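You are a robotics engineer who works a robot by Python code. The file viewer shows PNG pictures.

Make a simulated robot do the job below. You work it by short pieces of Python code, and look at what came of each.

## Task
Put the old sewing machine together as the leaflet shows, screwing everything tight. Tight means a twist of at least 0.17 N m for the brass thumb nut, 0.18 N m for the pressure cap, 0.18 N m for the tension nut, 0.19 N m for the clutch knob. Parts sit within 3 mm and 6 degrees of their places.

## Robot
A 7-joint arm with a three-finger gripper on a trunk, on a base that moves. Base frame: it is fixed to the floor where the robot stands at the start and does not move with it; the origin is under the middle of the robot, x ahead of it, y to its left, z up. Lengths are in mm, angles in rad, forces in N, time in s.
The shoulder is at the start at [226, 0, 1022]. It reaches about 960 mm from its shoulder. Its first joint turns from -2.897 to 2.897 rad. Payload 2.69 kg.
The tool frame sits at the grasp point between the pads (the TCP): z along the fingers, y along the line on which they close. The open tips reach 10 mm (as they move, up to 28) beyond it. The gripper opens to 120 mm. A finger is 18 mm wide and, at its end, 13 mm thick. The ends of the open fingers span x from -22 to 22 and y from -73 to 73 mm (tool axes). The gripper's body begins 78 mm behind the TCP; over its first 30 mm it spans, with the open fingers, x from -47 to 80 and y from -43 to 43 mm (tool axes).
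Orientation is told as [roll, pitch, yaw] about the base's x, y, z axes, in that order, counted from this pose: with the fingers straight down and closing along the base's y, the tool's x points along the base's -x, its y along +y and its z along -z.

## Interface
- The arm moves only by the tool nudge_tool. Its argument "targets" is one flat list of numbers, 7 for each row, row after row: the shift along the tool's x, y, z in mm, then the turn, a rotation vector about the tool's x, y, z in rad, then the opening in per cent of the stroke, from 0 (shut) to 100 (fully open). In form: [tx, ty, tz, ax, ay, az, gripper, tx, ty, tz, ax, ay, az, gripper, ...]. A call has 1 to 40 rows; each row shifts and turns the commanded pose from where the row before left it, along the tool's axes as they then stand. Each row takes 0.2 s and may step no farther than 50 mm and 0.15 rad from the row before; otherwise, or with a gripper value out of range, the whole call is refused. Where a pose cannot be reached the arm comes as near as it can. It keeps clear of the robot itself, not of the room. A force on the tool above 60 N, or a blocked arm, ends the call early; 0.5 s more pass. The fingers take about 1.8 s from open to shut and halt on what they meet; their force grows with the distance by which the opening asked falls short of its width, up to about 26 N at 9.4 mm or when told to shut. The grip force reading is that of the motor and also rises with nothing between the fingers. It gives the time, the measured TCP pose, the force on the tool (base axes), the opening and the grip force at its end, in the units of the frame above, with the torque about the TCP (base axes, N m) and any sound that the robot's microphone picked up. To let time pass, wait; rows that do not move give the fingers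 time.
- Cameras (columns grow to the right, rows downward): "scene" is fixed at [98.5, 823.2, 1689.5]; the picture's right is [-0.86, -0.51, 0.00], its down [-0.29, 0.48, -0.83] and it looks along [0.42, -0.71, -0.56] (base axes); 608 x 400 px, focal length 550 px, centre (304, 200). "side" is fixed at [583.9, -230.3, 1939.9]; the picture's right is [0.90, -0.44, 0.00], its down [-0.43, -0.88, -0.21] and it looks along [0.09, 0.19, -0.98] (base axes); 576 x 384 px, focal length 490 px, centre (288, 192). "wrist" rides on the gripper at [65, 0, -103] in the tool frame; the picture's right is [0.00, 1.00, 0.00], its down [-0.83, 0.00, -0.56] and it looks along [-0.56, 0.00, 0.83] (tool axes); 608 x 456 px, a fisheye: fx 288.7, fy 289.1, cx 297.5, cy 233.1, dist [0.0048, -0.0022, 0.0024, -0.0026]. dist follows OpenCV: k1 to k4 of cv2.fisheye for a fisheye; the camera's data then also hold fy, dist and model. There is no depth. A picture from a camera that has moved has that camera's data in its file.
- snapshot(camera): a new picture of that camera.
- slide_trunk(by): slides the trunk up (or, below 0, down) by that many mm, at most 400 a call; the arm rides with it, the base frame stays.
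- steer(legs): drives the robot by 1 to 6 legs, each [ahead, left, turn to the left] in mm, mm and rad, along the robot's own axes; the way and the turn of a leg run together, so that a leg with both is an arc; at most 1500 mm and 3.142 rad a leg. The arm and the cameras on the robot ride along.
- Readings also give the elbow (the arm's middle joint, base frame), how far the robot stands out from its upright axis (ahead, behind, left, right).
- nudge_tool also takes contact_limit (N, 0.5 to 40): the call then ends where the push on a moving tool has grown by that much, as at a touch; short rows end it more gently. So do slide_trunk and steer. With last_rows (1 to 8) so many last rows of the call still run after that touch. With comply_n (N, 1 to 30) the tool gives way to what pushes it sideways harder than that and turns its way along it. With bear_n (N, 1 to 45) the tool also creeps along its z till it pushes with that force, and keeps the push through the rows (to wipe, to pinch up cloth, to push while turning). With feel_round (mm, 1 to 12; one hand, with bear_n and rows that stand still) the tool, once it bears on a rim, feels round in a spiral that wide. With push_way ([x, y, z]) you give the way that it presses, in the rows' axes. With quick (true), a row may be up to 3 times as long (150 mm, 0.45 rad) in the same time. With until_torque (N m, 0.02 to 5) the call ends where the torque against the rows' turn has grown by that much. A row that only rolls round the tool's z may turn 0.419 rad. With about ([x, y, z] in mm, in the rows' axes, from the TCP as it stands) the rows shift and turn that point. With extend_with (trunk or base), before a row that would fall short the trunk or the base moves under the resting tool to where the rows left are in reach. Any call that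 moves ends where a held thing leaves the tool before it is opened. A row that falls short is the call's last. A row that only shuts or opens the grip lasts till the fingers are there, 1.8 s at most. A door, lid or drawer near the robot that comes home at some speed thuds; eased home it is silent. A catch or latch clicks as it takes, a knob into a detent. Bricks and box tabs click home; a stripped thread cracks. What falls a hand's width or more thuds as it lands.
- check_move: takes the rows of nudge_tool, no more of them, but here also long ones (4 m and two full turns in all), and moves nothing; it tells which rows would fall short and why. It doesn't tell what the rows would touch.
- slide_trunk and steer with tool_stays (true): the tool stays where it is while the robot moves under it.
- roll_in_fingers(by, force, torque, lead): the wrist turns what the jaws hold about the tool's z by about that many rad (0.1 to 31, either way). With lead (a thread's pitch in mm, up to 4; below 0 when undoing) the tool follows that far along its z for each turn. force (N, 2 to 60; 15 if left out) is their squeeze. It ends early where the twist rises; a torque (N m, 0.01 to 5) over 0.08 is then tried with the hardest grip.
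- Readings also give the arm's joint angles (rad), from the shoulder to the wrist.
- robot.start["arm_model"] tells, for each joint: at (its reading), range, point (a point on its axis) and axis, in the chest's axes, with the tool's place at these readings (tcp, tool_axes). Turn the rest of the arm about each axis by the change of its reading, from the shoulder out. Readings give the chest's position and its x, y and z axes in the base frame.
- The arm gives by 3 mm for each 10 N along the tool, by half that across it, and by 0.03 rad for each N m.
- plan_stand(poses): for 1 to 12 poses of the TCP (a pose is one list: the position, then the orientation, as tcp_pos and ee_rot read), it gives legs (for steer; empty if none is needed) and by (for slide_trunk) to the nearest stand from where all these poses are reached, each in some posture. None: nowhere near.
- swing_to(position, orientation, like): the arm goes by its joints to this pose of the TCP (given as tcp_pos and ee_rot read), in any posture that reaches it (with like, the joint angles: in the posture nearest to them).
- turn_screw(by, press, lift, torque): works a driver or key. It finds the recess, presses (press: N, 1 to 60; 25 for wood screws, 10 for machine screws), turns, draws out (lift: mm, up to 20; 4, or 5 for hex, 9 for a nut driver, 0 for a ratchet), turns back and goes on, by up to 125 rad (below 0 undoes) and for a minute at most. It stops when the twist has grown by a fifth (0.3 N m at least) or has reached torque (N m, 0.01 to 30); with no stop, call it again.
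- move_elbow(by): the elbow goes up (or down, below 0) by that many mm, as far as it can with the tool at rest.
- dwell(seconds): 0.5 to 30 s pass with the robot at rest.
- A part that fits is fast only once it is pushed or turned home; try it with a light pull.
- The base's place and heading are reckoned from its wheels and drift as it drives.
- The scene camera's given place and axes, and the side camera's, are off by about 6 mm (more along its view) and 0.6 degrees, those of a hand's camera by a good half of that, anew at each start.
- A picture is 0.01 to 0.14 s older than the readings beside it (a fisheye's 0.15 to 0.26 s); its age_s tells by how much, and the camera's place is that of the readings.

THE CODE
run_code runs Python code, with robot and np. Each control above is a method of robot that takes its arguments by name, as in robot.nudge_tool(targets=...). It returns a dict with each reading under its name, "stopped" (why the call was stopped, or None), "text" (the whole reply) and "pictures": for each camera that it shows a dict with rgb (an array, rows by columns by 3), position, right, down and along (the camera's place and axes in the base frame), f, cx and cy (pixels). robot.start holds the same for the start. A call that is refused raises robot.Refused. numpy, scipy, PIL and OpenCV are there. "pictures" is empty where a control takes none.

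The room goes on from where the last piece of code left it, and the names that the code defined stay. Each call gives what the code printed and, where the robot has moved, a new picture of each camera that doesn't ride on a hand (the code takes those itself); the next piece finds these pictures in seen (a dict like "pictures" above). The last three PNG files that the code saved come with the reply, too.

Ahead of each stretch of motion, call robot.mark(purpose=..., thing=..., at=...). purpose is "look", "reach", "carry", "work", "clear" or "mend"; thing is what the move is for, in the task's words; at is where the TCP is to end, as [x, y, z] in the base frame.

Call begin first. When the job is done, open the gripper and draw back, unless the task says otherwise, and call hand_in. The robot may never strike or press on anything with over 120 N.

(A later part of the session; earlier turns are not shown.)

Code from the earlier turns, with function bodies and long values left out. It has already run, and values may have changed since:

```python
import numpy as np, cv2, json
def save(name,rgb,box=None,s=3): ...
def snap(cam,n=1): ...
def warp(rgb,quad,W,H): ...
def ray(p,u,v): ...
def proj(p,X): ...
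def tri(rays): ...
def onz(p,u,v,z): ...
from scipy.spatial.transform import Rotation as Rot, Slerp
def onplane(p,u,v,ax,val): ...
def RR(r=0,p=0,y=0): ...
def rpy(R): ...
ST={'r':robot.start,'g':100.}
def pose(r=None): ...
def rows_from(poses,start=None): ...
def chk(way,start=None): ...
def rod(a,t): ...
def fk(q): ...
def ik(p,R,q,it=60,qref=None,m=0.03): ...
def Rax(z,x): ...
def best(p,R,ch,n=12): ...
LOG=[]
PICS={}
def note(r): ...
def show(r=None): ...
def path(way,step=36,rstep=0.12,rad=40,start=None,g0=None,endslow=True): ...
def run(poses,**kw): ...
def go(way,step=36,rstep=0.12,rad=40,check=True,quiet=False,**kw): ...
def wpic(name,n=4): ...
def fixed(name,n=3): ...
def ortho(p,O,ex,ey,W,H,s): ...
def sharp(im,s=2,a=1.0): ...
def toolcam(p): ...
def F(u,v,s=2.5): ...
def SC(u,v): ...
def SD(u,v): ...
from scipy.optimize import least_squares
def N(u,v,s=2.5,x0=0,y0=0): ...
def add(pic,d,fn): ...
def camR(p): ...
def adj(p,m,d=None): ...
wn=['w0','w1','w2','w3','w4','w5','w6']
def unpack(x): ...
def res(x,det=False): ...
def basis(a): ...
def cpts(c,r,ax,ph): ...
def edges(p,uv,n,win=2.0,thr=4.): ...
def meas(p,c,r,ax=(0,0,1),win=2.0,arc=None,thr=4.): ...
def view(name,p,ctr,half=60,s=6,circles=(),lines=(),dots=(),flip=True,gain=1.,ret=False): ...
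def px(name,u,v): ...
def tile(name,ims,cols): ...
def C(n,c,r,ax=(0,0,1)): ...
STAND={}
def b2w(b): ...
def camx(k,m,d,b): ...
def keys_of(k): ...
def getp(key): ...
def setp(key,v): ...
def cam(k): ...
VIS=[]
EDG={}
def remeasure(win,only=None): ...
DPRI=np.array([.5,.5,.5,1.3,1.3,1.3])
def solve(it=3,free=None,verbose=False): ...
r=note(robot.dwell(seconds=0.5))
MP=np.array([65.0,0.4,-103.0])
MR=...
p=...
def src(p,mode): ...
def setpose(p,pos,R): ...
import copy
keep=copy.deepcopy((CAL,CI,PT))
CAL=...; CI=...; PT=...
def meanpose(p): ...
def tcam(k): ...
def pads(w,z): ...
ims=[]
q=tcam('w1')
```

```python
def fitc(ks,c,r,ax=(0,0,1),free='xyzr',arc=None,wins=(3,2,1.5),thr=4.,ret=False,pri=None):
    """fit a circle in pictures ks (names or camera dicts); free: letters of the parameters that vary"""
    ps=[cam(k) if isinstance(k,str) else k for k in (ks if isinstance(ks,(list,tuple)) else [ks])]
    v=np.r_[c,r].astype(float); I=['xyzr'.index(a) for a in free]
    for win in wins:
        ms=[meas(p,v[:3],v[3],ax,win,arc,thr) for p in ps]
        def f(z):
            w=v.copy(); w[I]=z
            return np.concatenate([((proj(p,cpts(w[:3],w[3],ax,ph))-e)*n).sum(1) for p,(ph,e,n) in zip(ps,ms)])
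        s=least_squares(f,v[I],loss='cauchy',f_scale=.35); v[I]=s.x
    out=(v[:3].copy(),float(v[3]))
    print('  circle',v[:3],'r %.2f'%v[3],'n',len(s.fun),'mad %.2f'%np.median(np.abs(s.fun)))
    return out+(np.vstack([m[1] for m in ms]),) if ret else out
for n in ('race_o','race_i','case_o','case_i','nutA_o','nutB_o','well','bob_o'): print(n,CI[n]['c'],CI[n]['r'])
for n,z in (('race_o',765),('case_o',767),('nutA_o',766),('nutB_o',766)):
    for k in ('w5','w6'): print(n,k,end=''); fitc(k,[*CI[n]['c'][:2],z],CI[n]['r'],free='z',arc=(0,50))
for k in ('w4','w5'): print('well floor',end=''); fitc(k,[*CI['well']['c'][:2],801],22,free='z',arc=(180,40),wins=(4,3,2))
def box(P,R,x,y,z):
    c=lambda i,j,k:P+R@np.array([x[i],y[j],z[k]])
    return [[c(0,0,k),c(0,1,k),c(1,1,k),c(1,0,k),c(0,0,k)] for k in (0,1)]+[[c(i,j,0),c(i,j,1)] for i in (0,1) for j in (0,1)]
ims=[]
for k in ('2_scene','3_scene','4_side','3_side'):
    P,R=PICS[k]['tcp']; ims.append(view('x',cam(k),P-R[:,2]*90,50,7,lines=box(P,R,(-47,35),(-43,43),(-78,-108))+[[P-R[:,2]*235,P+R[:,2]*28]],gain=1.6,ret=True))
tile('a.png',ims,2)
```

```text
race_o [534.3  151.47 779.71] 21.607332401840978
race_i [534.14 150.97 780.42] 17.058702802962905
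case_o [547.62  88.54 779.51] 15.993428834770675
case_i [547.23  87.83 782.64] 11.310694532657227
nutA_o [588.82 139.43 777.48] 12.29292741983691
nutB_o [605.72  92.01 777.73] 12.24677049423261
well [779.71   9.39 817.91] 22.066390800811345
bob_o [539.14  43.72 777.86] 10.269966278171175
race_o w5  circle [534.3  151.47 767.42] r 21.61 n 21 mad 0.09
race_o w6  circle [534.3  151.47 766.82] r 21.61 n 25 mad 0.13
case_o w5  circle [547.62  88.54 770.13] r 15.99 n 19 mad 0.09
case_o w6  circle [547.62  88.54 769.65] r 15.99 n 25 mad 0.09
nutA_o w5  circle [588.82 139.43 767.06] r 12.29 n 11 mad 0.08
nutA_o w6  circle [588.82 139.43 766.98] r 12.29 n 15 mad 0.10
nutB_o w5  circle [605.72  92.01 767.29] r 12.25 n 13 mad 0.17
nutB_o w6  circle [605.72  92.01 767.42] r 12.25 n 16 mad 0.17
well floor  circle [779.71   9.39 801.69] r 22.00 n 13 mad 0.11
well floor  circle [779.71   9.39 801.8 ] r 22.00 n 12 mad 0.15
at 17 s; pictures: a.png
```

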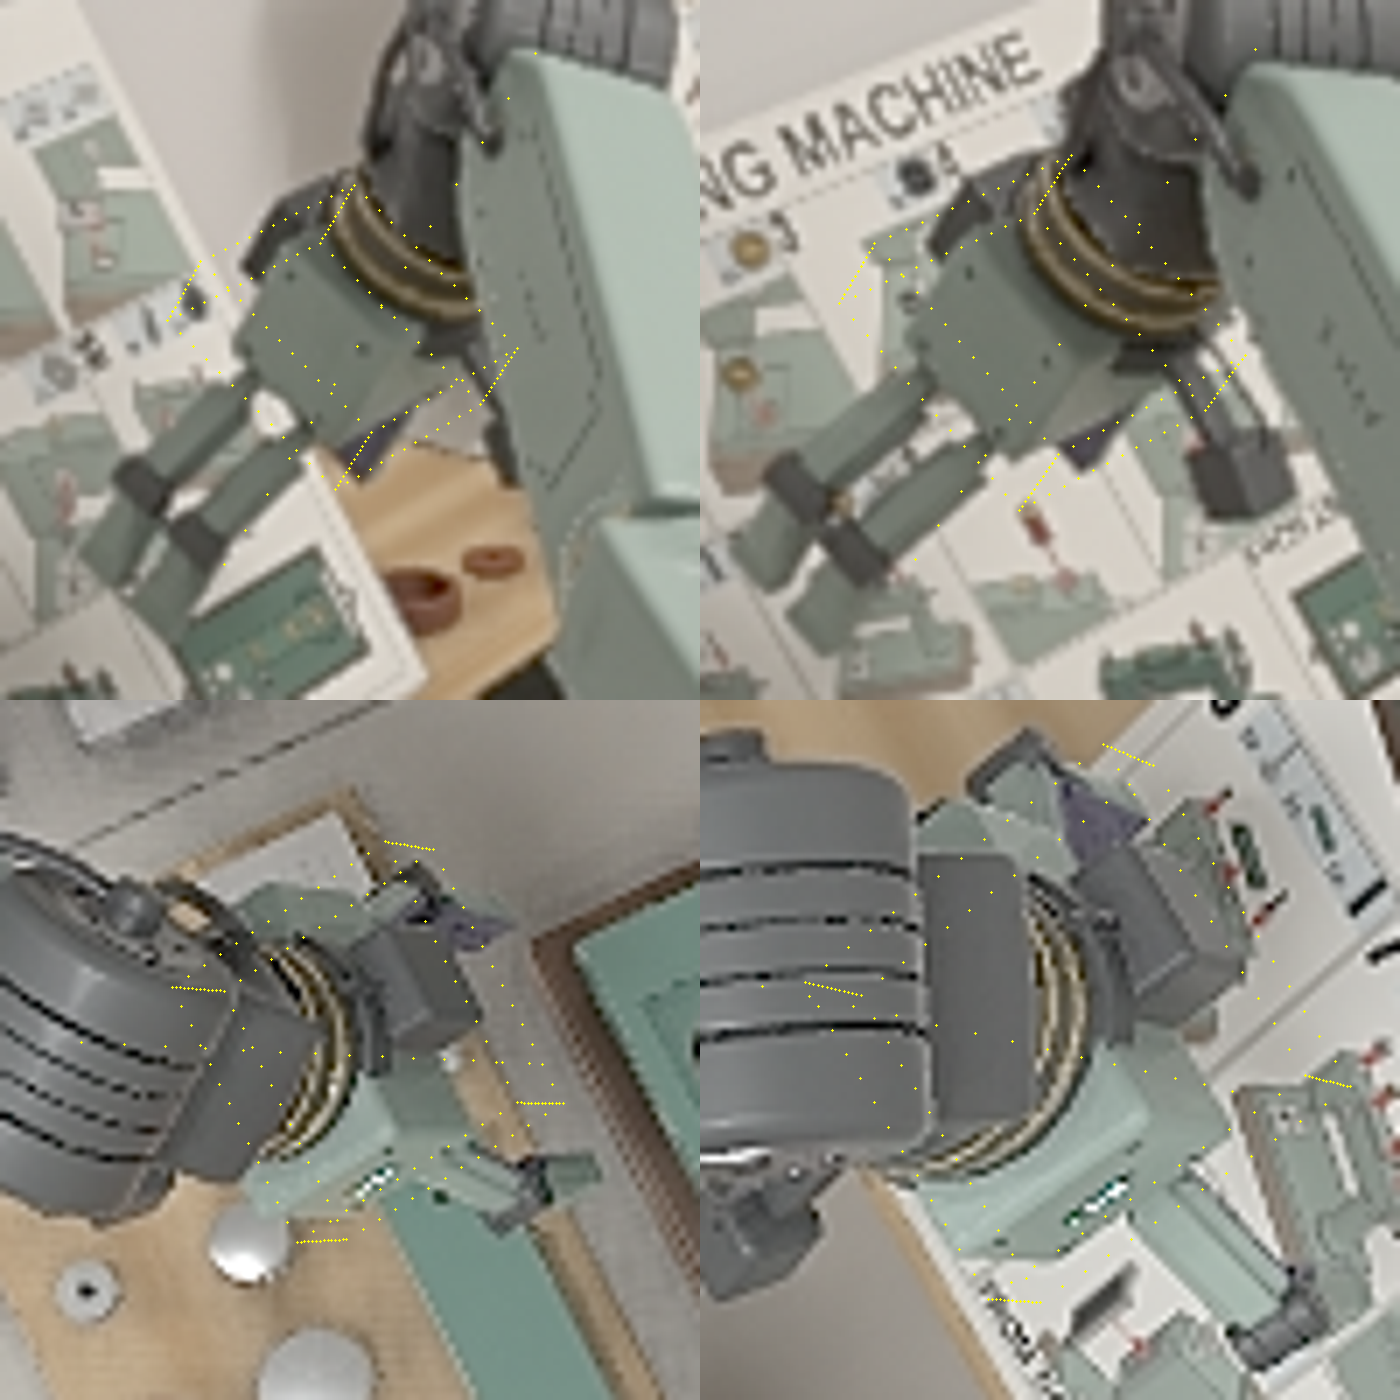

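```python
def wpic(name,n=6):
    p=snap('wrist',n); r=ST['r']; p['tcp']=pose(); p['w']=r['gripper_width']; p['base']=r['robot x, y, heading']; p['q']=r['joint angles']; p['chest']=np.array(r['chest position'])
    p['given']=(p['position'].copy(),camR(p)); A=[src(p,m) for m in ('given','tcp')]; w=[.25,.75]
    setpose(p,sum(a[0]*x for a,x in zip(A,w)),Rot.from_matrix(np.array([a[1] for a in A])).mean(w).as_matrix())
    PICS[name]=p; STAND[name]=ST.get('stand',0); CAL['d'].pop(name,None); ST['pic']=name; return p
def toolpose(k):
    c=cam(k); t=tcam(k); R=camR(c)@camR(t).T; return c['position']-R@t['position'],R
def ztip(w): return 25.5-(54-np.sqrt(54**2-(w/2-20)**2))
YC=1.0
def pc(w): return w/1.201
def addvis(k,cs,wins=(3,2,1.5),free=None):
    for c in cs:
        c,arc=(c,None) if isinstance(c,str) else c
        VIS[:]=[v for v in VIS if v[:2]!=(k,c)]; VIS.append((k,c,arc))
    for win in wins:
        remeasure(win,lambda kk,c:kk==k); solve(3,free or (lambda a:a==('d',k)))
    q=cam(k); out=[]
    for kk,c,_ in VIS:
        if kk==k:
            ph,e,n=EDG[(k,c)]; v=CI[c]; out.append((c,len(ph),round(float(np.median(np.abs(((proj(q,cpts(v['c'],v['r'],v['ax'],ph))-e)*n).sum(1)))),2)))
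    print(k,'d',CAL['d'][k],out)
def rebase(k=None): ST['cmd']=toolpose(k or ST['pic'])
def leangrasp(c,top,th,yaw,w,contact=3.5,h=6.):
    R=RR(0,-th,yaw); f=np.array([np.cos(yaw),np.sin(yaw),0]); T=np.array([c[0],c[1],top-contact+h*np.tan(th)])+h*f
    return T-R@np.array([0,YC,ztip(w)]),R
def padlines(k):
    P,R=toolpose(k); w=PICS[k]['w']+3; return [[P+R@(np.array(a)+[0,YC,0]) for a in L] for L in pads(w,ztip(w-3))]
rebase('w6')
P,R=leangrasp([534.2,151.2],780.2,0.42,1.5,43)
robot.mark(purpose='reach',thing='brass shuttle race',at=list(P))
go([(P+[0,0,14],R,44),(P,R,44)],step=16,rad=8)
wpic('w7'); print(toolpose('w7')[0]-P)
view('a.png',cam('w7'),CI['race_o']['c'],(130,110),6,[(CI[n]['c'],CI[n]['r']) for n in ('race_o','race_i','case_o','nutA_o')],padlines('w7'),gain=1.4)
```

```text
t 17.9 tcp [534.6, 147.5, 802.4] rot [-0.004, -0.428, 1.508] F [0.3, 0.1, 0.5] T [0.0, -0.01, 0.0] w 53.8 gf 0.1 stop None
   q [-1.386, 1.777, 1.667, 2.466, 1.747, 1.712, 0.562] elb [324.5, 343.7, 1093.3] chest [125.9, -0.4, 1023.1]
    ["joints allow a turn about the tool's z of: [2.443, -3.491]"]
   err [-0.29  0.75 -0.24] [ 7.74 -4.17  6.35]
[-0.38  1.28 -0.56]
at 18 s; pictures: scene, side, a.png
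```

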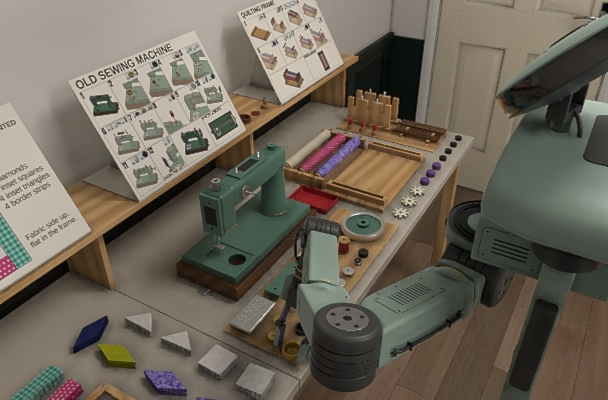

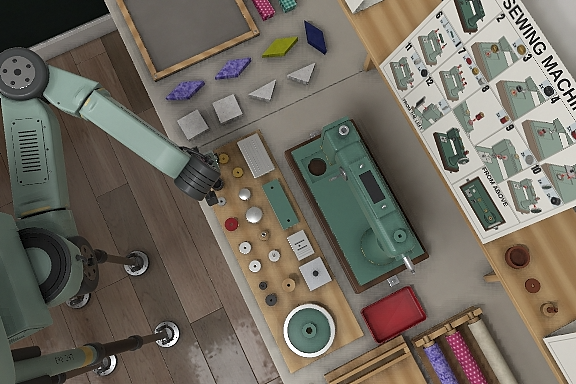

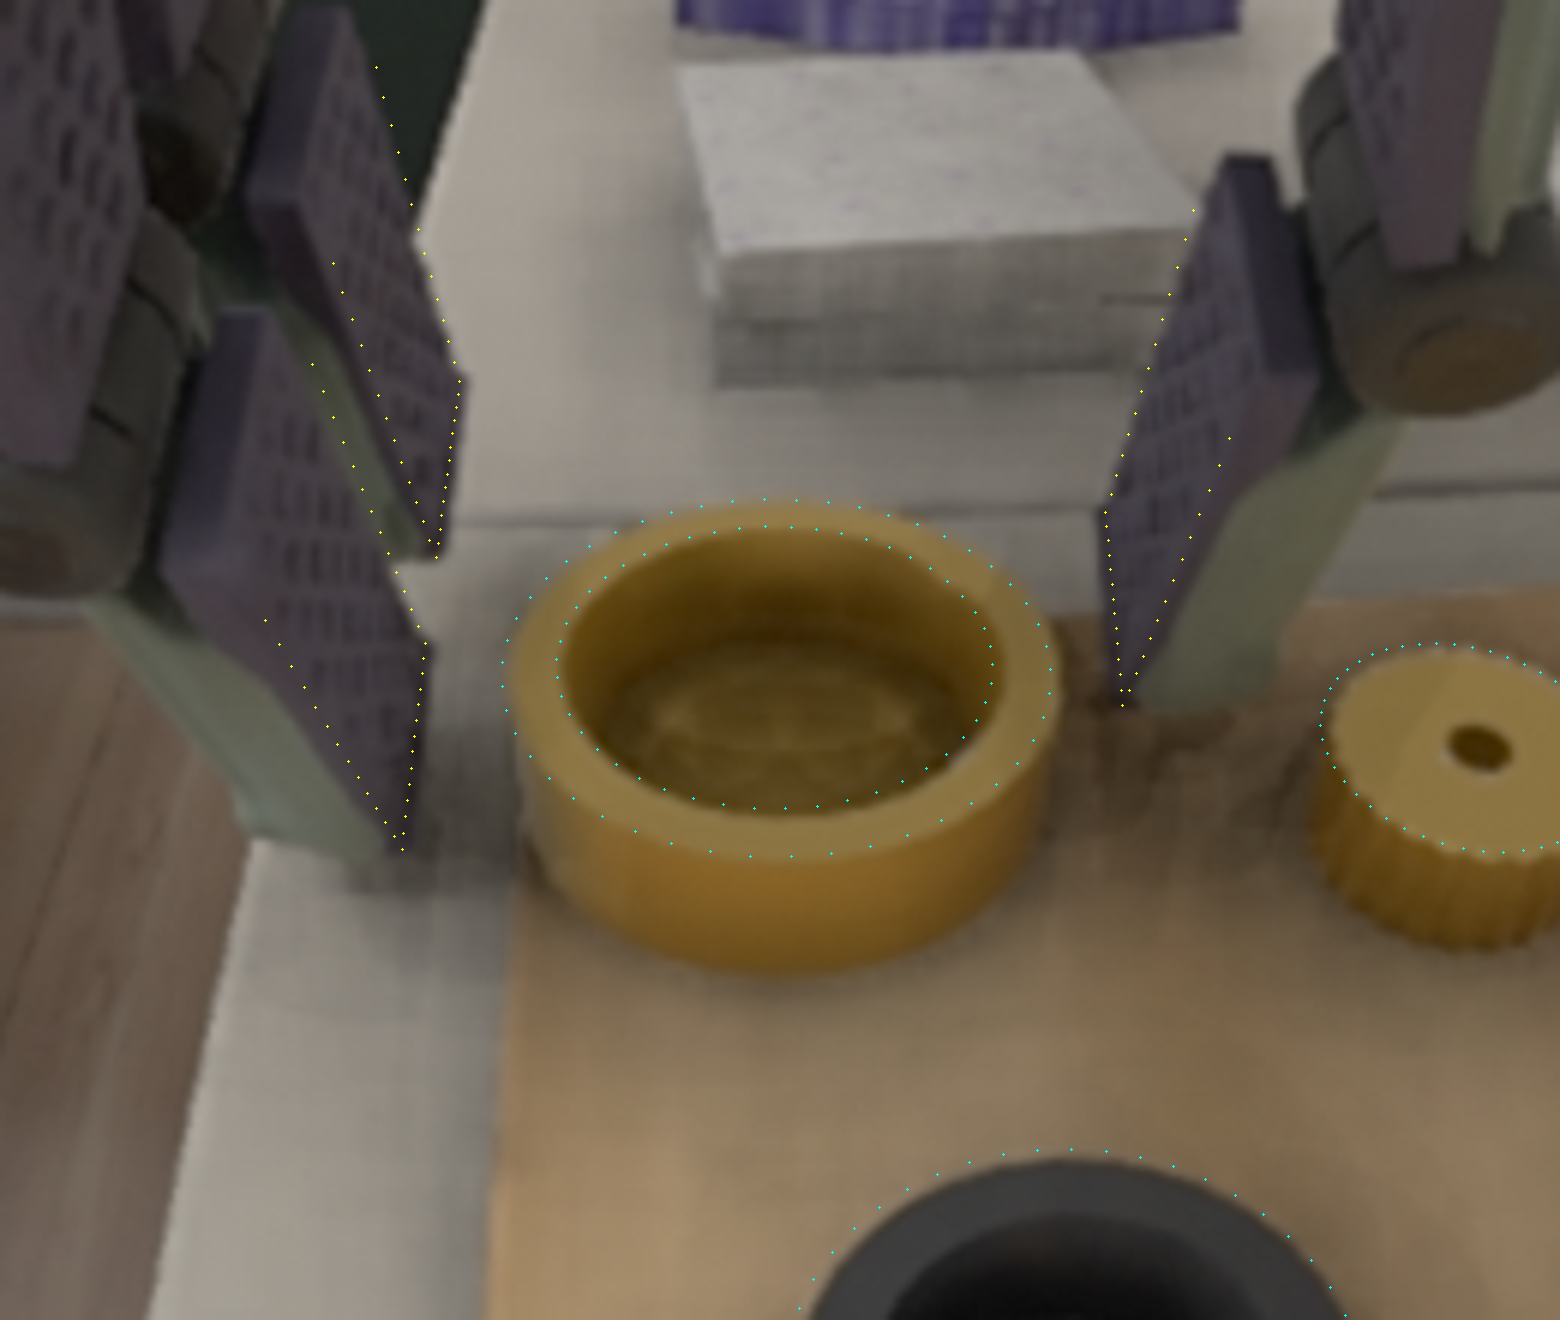

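```python
addvis('w7',['race_o','race_i','nutA_h','nutA_o','case_i','nutB_h',('case_o',(180,70))])
remeasure(1.5); sd=solve(3); print(CAL['m'],CAL['d']['w6'],CAL['d']['w7'])
for n in ('race_o','race_i','case_o','case_i','well'): print(n,CI[n]['c'],CI[n]['r'])
Pt,Rt=toolpose('w7'); c=(CI['race_o']['c']+CI['race_i']['c'])/2
P,R=leangrasp(c,c[2],0.42,1.5,43); print('want-have',P-Pt,Rot.from_matrix(R@Rt.T).as_rotvec()*1000,'race in tool',Rt.T@(c-Pt))
```

```text
w7 d [ 0.04  1.02  0.13 -3.22  0.41  5.52] [('race_o', 90, 0.21), ('race_i', 90, 0.22), ('nutA_h', 12, 0.32), ('nutA_o', 63, 0.18), ('case_i', 82, 0.65), ('nutB_h', 16, 0.2), ('case_o', 35, 0.12)]
[-2.02 -0.12  1.71 -3.03  7.65 -2.75] [ 0.02 -0.63  0.18  0.33  1.35 -7.49] [ 0.02  0.44 -0.04 -0.9   0.32  3.27]
race_o [534.74 151.22 779.81] 21.520901946487644
race_i [534.61 151.02 780.08] 17.1041340480964
case_o [547.96  88.76 779.17] 15.864174260906928
case_i [547.76  88.47 780.5 ] 11.464178257040363
well [780.2    9.23 817.27] 22.06368928996372
want-have [ 1.18 -1.77  0.43] [-6.83  3.29 -9.91] race in tool [ 6.65 -0.27 21.16]
at 18 s; pictures: none, as the robot has not moved
```

```python
DPRI=np.array([.5,.5,.5,3.5,3.5,3.5])
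sd=solve(3); print(CAL['m'],sd['m'])
for k,v in CAL['d'].items(): print(k,v)
for n in ('race_o','race_i','case_o','case_i','well'): print(n,CI[n]['c'],CI[n]['r'])
Pt,Rt=toolpose('w7'); c=(CI['race_o']['c']+CI['race_i']['c'])/2
P,R=leangrasp(c,c[2],0.42,1.5,43); print(P-Pt)
rebase('w7')
r=run([(P,Rt,pc(50)),(P,Rt,pc(33)),(P,Rt,pc(33))]); show(r)
wpic('w8')
view('a.png',cam('w8'),CI['race_o']['c'],(110,100),6,[(CI[n]['c'],CI[n]['r']) for n in ('race_o','race_i','case_o','nutA_o')],padlines('w8'),gain=1.4)
```

```text
[-2.02  0.1   1.69 -1.47  7.05 -2.17] [0.48 1.3  1.04 1.86 1.95 1.84]
w0 [-0.1   0.1  -0.    2.07 -0.09 -0.48]
w1 [ 0.02 -0.4   0.23 -1.34  0.65  0.72]
w2 [ 0.14  0.08 -0.18 -1.36  0.01  1.02]
w3 [-0.05 -0.04 -0.14 -1.77  1.87  0.68]
w4 [-0.16  0.25  0.73 -0.79 -2.4   1.91]
w5 [ 0.2   0.09 -0.91  1.37 -1.26  3.71]
w6 [-0.16 -0.46  0.23 -0.09  1.61 -9.63]
w7 [ 0.12  0.41  0.02 -1.03  1.9   3.39]
race_o [534.77 151.1  779.93] 21.49891768183162
race_i [534.64 150.91 780.19] 17.088664178423787
case_o [547.9   88.67 779.37] 15.824393945775691
case_i [547.73  88.47 780.33] 11.507679464343497
well [780.13   9.09 817.21] 22.055805441988856
[ 1.23 -1.84  0.5 ]
t 18.9 tcp [535.9, 146.4, 803.4] rot [-0.003, -0.426, 1.506] F [0.2, -0.2, 0.8] T [-0.02, -0.01, -0.02] w 40.5 gf 18.8 stop None
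   q [-1.381, 1.777, 1.667, 2.464, 1.745, 1.712, 0.559] elb [328.0, 336.5, 1093.8] chest [125.9, -0.4, 1023.1]
    ['mean force: [0.27, -0.15, -0.15]', "joints allow a turn about the tool's z of: [2.443, -3.491]"]
at 19 s; pictures: scene, side, a.png
```

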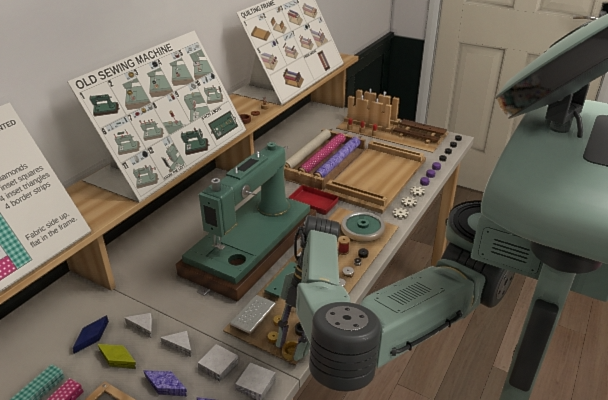

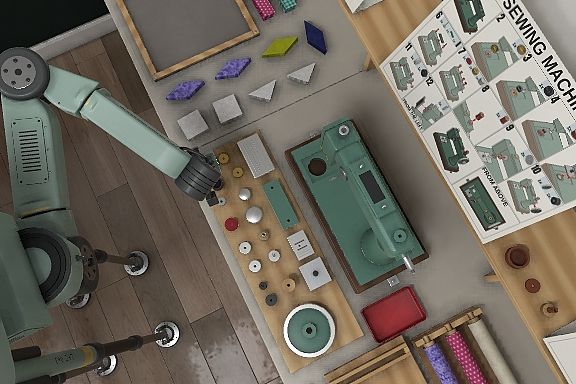

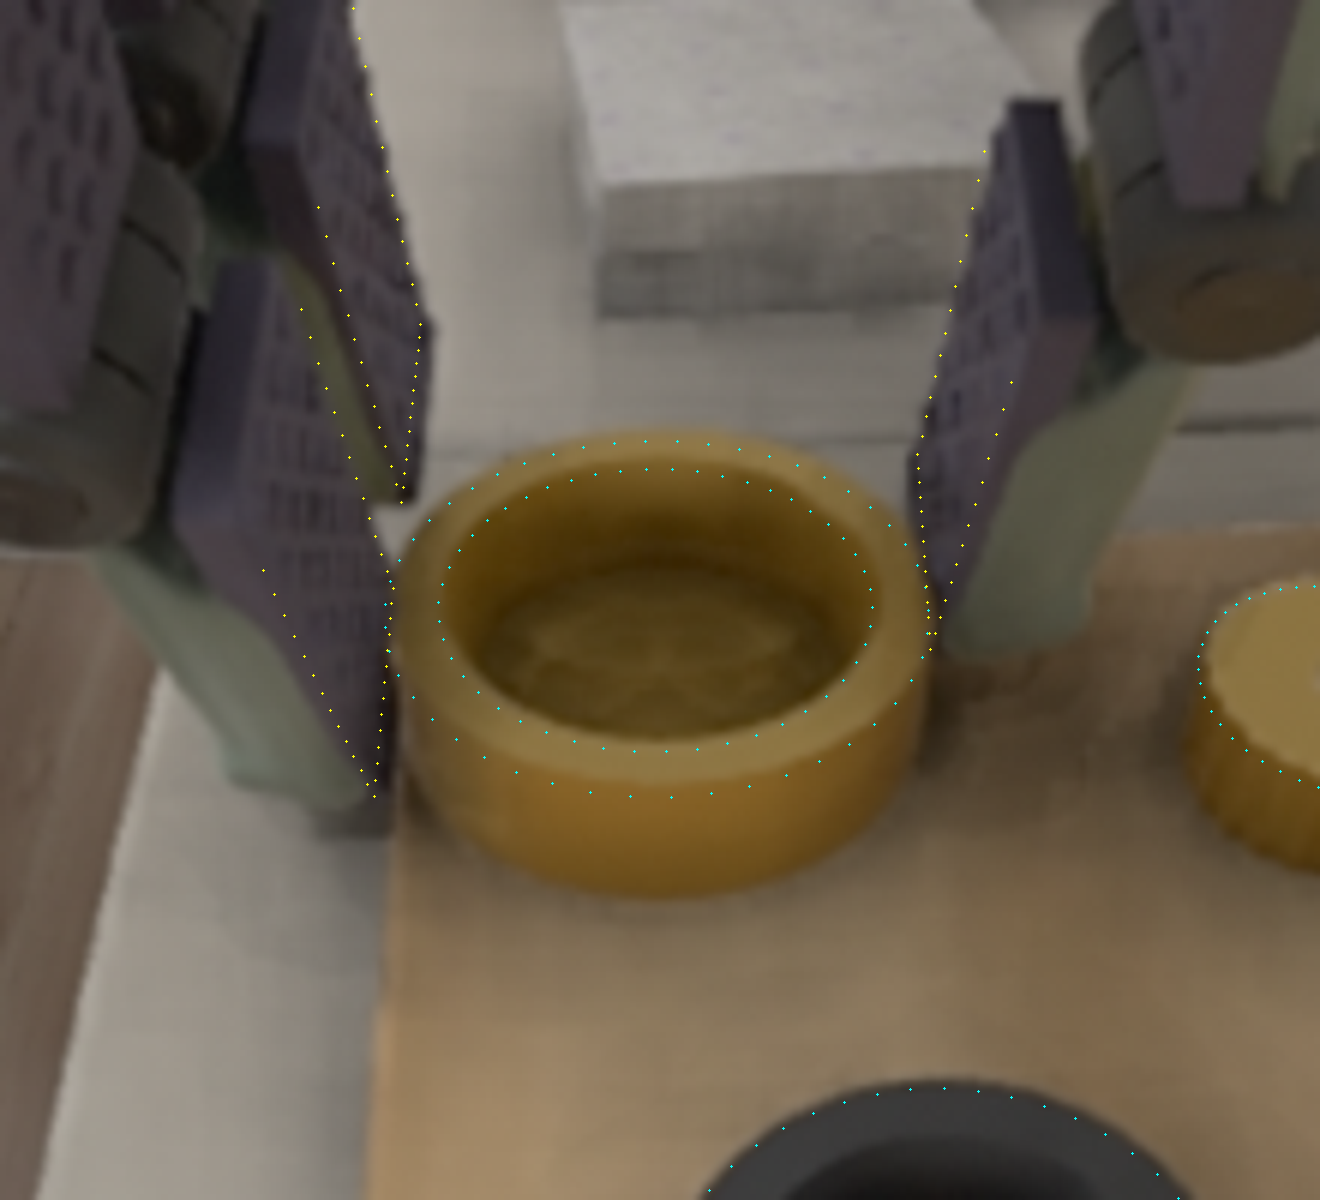

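```python
def fitheld(k,c,r,ax,free='xyz',arc=None,wins=(3,2,1.5),extra=(),tilt=False,thr=4.):
    """circle(s) in the tool frame; extra: (offset along the axis, radius, arc)"""
    p=tcam(k) if isinstance(k,str) else k; ax=np.array(ax,float); u,v_=basis(ax)
    v=np.r_[c,r,0,0].astype(float); I=['xyzr'.index(a) for a in free]+([4,5] if tilt else [])
    def circ(w):
        a=ax+w[4]/100*u+w[5]/100*v_; a/=np.linalg.norm(a)
        return [(w[:3],w[3],a,arc)]+[(w[:3]+a*e[0],e[1],a,e[2]) for e in extra]
    for win in wins:
        ms=[meas(p,cc,rr,aa,win,ar,thr) for cc,rr,aa,ar in circ(v)]
        def f(z):
            w=v.copy(); w[I]=z
            return np.concatenate([((proj(p,cpts(cc,rr,aa,ph))-e)*n).sum(1) for (cc,rr,aa,_),(ph,e,n) in zip(circ(w),ms)])
        s=least_squares(f,v[I],loss='cauchy',f_scale=.35); v[I]=s.x
    cs=circ(v); print('  held',v[:3],'r %.2f'%v[3],'axis',cs[0][2]*100,'n',len(s.fun),'mad %.2f'%np.median(np.abs(s.fun)))
    return v[:3].copy(),cs[0][2],[a[:3] for a in cs]
Pt,Rt=toolpose('w8'); up=Rt.T@[0,0,1.]
hc,ha,cs=fitheld('w8',Rt.T@(CI['race_o']['c']-Pt)+[-1,0,0],21.5,up,extra=[(0,17.09,None),(-13,21.5,(0,55))],wins=(4,3,2))
R=RR(0,-0.42,0.25); W=CI['well']['c']
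Pg=W+[0,0,13]-R@hc
robot.mark(purpose='carry',thing='brass shuttle race',at=list(Pg))
P0,R0_=ST['cmd']
go([(P0+[0,0,55],R0_,pc(33)),(np.array([700,30,890.]),RR(0,-0.42,0.4),pc(33)),(Pg+[-14,0,14],R,pc(33))],rad=50)
wpic('w9'); fixed('9')
Pt,Rt=toolpose('w9')
view('a.png',cam('w9'),W+[0,0,15],(130,125),6,[(W,22.06)]+[(Pt+Rt@c,r,Rt@a) for c,r,a in cs],padlines('w9'),gain=1.4)
view('b.png',cam('9_scene'),np.array([780,10,900.]),(70,70),8,gain=1.4)
view('c.png',cam('9_side'),np.array([780,10,900.]),(60,60),8,gain=1.4)
```

```text
held [ 5.14  0.79 21.74] r 21.50 axis [-41.35  -0.28 -91.05] n 206 mad 0.19
t 22.3 tcp [761.5, 3.8, 866.6] rot [-0.004, -0.423, 0.245] F [0.0, 1.4, -0.6] T [-0.01, 0.01, 0.01] w 40.5 gf 18.9 stop None
   q [-0.972, 1.754, 1.527, 2.007, 1.794, 1.414, 1.82] elb [453.6, 272.5, 1087.3] chest [125.9, -0.4, 1022.6]
    ["joints allow a turn about the tool's z of: [1.222, -5.061]"]
   err [-0.78 -3.49  0.44] [-2.8  -3.8  -6.64]
at 22 s; pictures: scene, side, a.png, b.png, c.png
```

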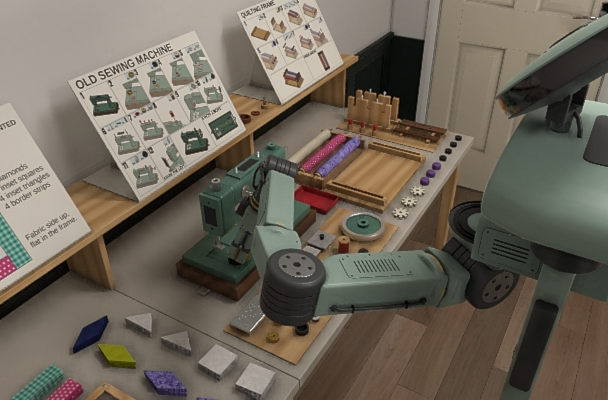

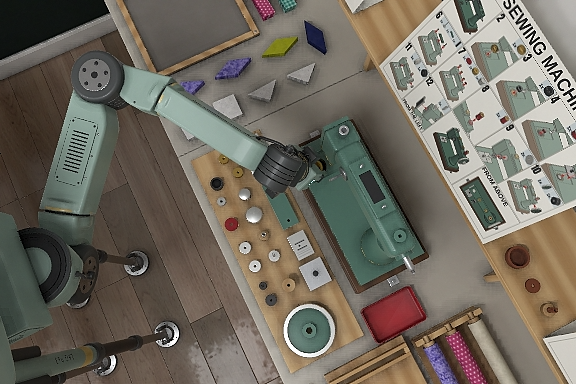

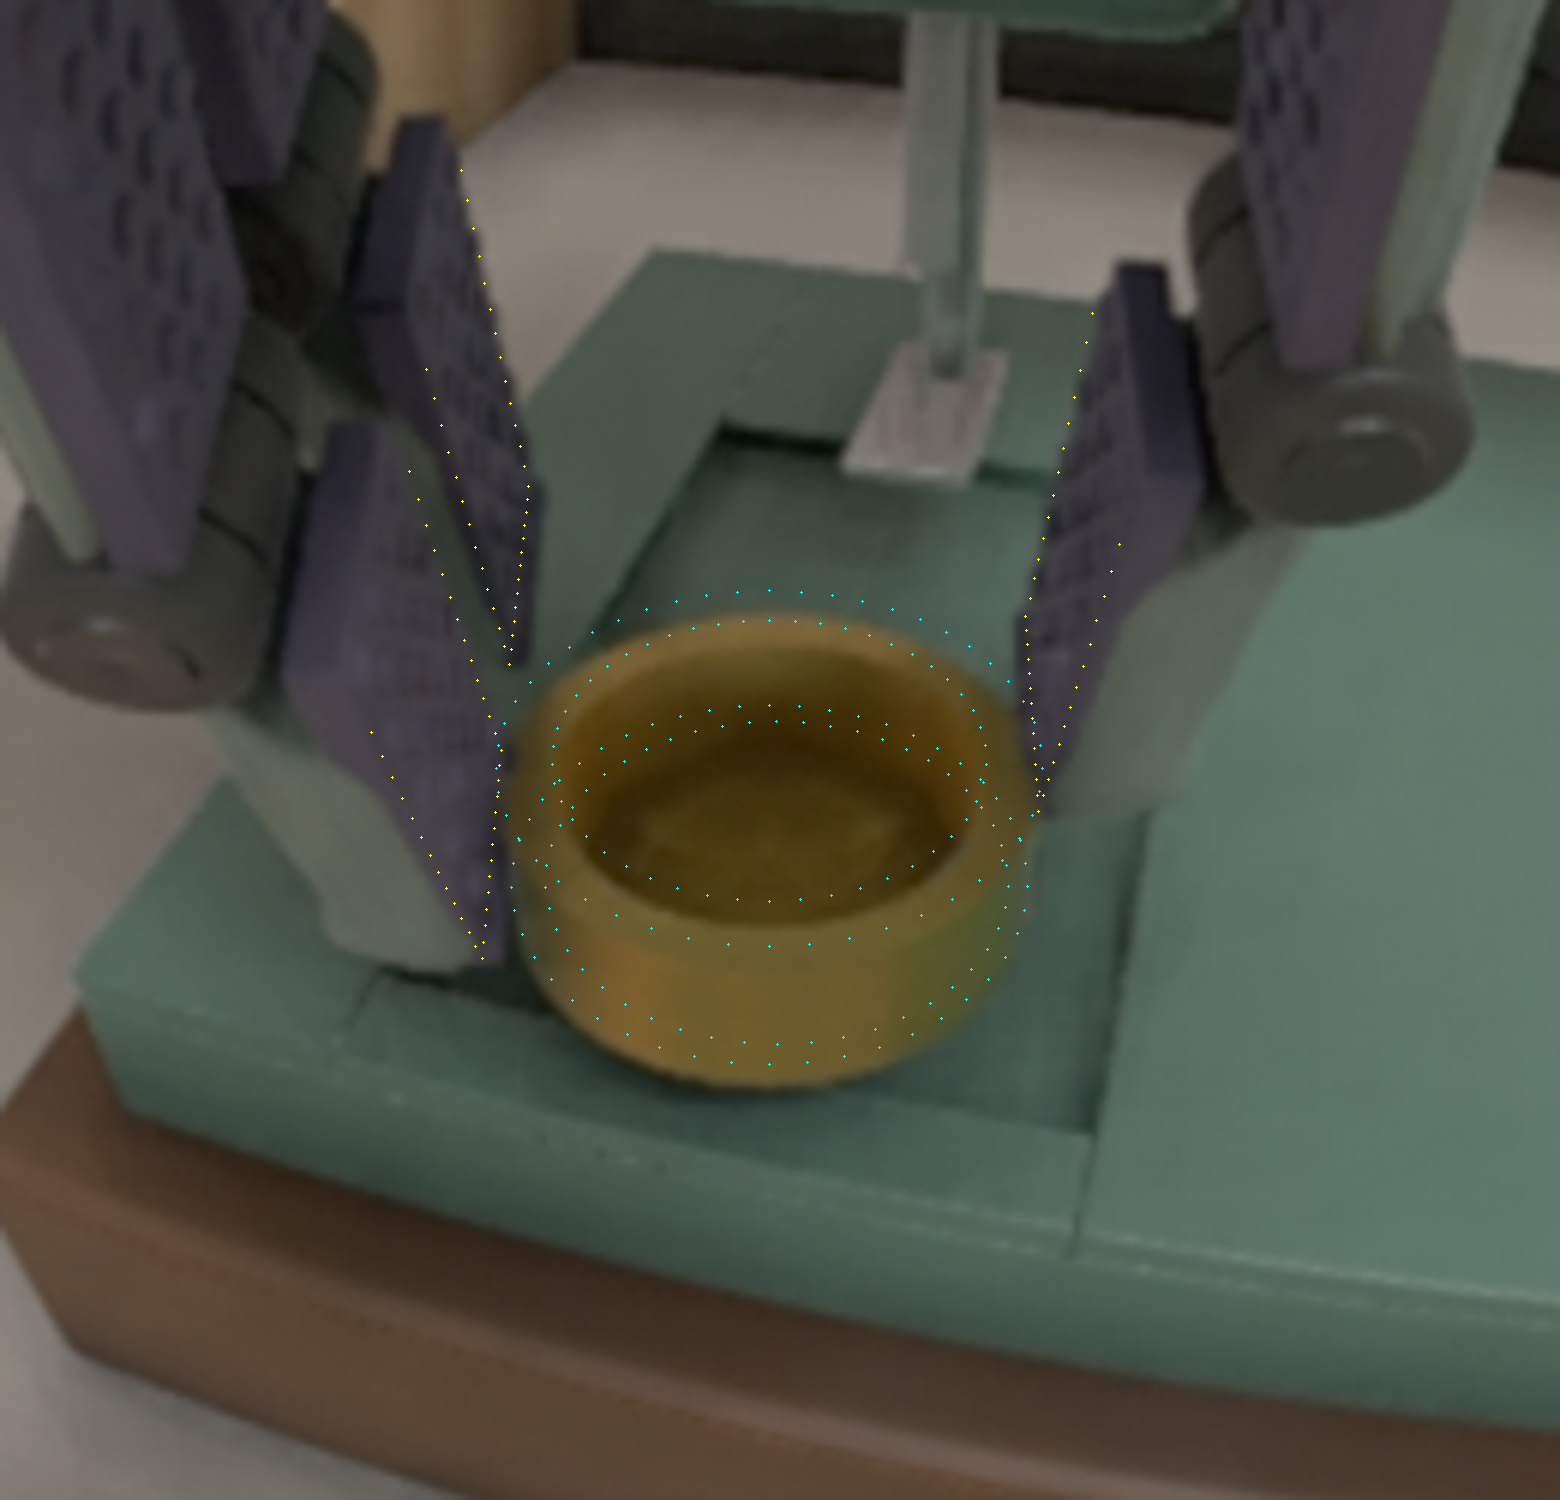

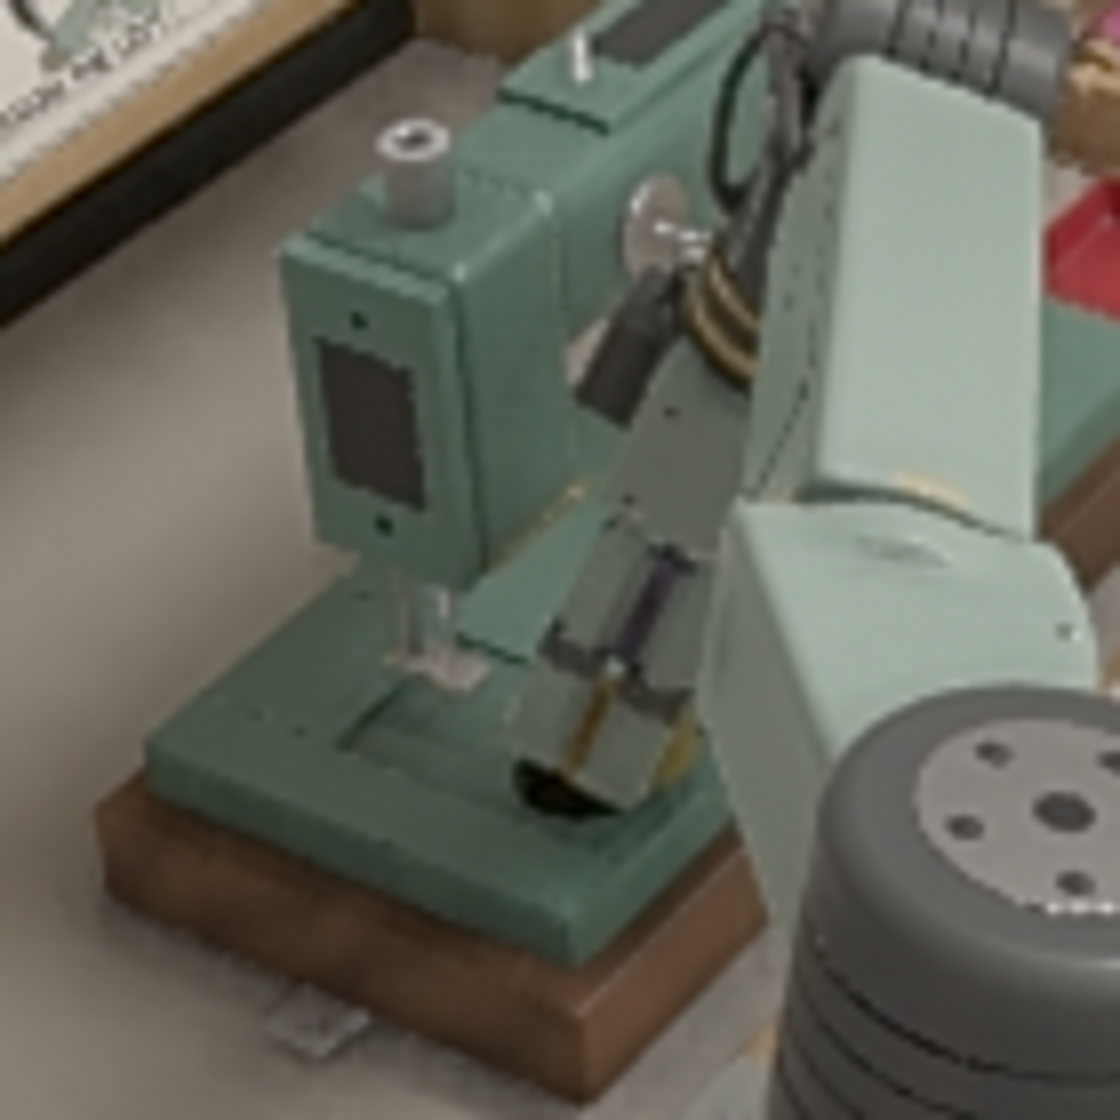

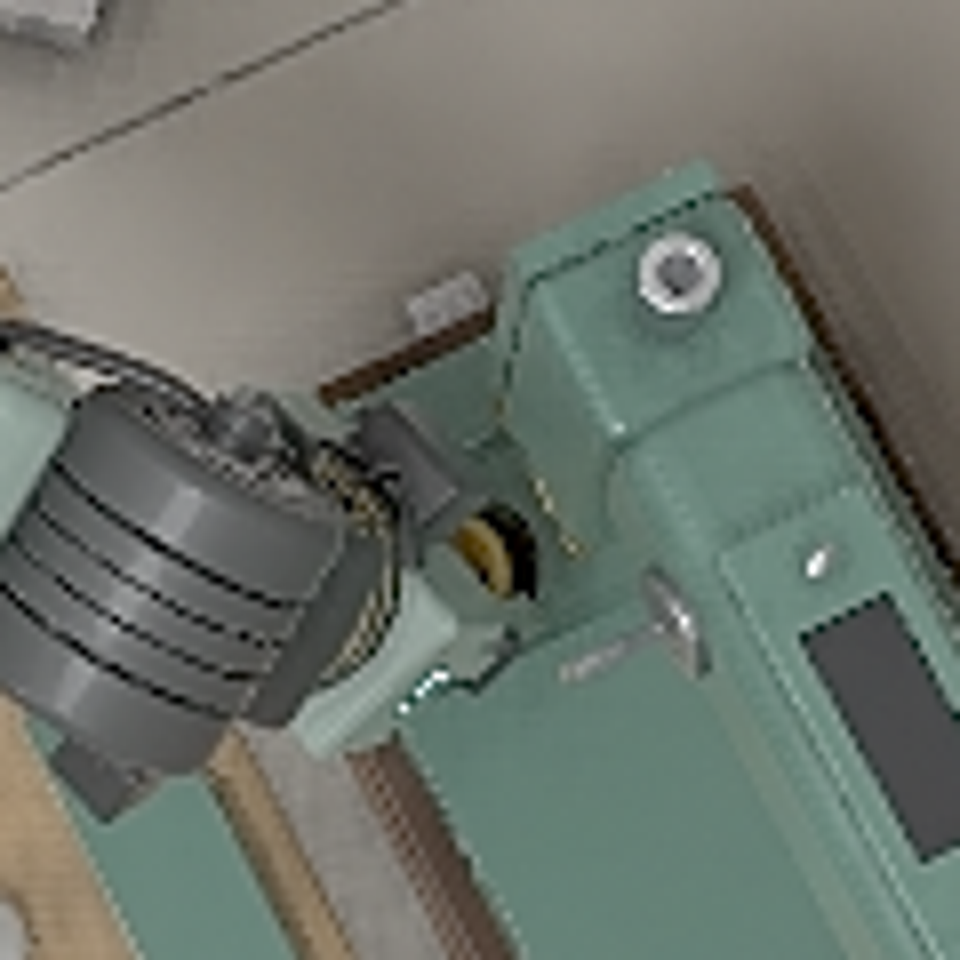

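```python
_cpts=cpts
def cpts(c,r,ax,ph):
    if isinstance(ax,int):
        X=np.tile(np.asarray(c,float),(len(ph),1)); X[:,ax]=ph; return X
    return _cpts(c,r,ax,ph)
_meas=meas
def meas(p,c,r,ax=(0,0,1),win=2.0,arc=None,thr=4.):
    if not isinstance(ax,int): return _meas(p,c,r,ax,win,arc,thr)
    ph=[]
    for a,b in (arc if isinstance(arc,list) else [arc]):
        uv=proj(p,cpts(c,r,ax,np.array([a,b],float))); ph.append(np.linspace(a,b,int(np.clip(np.linalg.norm(uv[1]-uv[0])/2,6,40))))
    ph=np.concatenate(ph); uv=proj(p,cpts(c,r,ax,ph)); tg=proj(p,cpts(c,r,ax,ph+.05))-uv; tg/=np.linalg.norm(tg,axis=1)[:,None]; n=np.c_[tg[:,1],-tg[:,0]]
    e,ok,gm=edges(p,uv,n,win,min(thr,2.5)); return ph[ok],e[ok],n[ok]
def Ln(n,c,ax): CI[n]={'c':np.array(c,float),'r':0.,'ax':int(ax)}
Pt,Rt=toolpose('w9')
hc,ha,cs=fitheld('w9',hc+[2,0,0],21.5,ha,extra=[(0,17.09,None),(-13,21.5,(0,55))],wins=(4,3,2),tilt=True); print(Rt@ha)
X,e=tri([ray(cam('9_scene'),*px('b.png',577,400)),ray(cam('9_side'),*px('c.png',397,403))]); print('box corner',X,e,Rt.T@(X-Pt))
zb=820.2
rec=[(750,41,zb),(853,41,zb),(853,-21.5,zb),(750,-21.5,zb),(750,41,zb)]; bed=[(740,-100,zb),(740,69,zb),(901,69,zb),(901,-100,zb)]
view('a.png',cam('w9'),W+[10,0,25],(150,130),5,[(Pt+Rt@c,r,Rt@a) for c,r,a in cs],[rec,bed],gain=1.5)
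view('b.png',cam('w4'),W+[20,0,15],(100,70),7,[(W,22.06)],[rec,bed],gain=1.5)
view('c.png',cam('w5'),W+[20,0,15],(90,80),7,[(W,22.06)],[rec,bed],gain=1.5)
```

```text
held [ 6.09  0.85 24.49] r 21.50 axis [-41.12   0.61 -91.15] n 192 mad 0.15
[-0.    0.01  1.  ]
box corner [756.56  23.3  974.59] [1.3, 1.3] [-44.02  19.42 -98.27]
at 22 s; pictures: a.png, b.png, c.png
```

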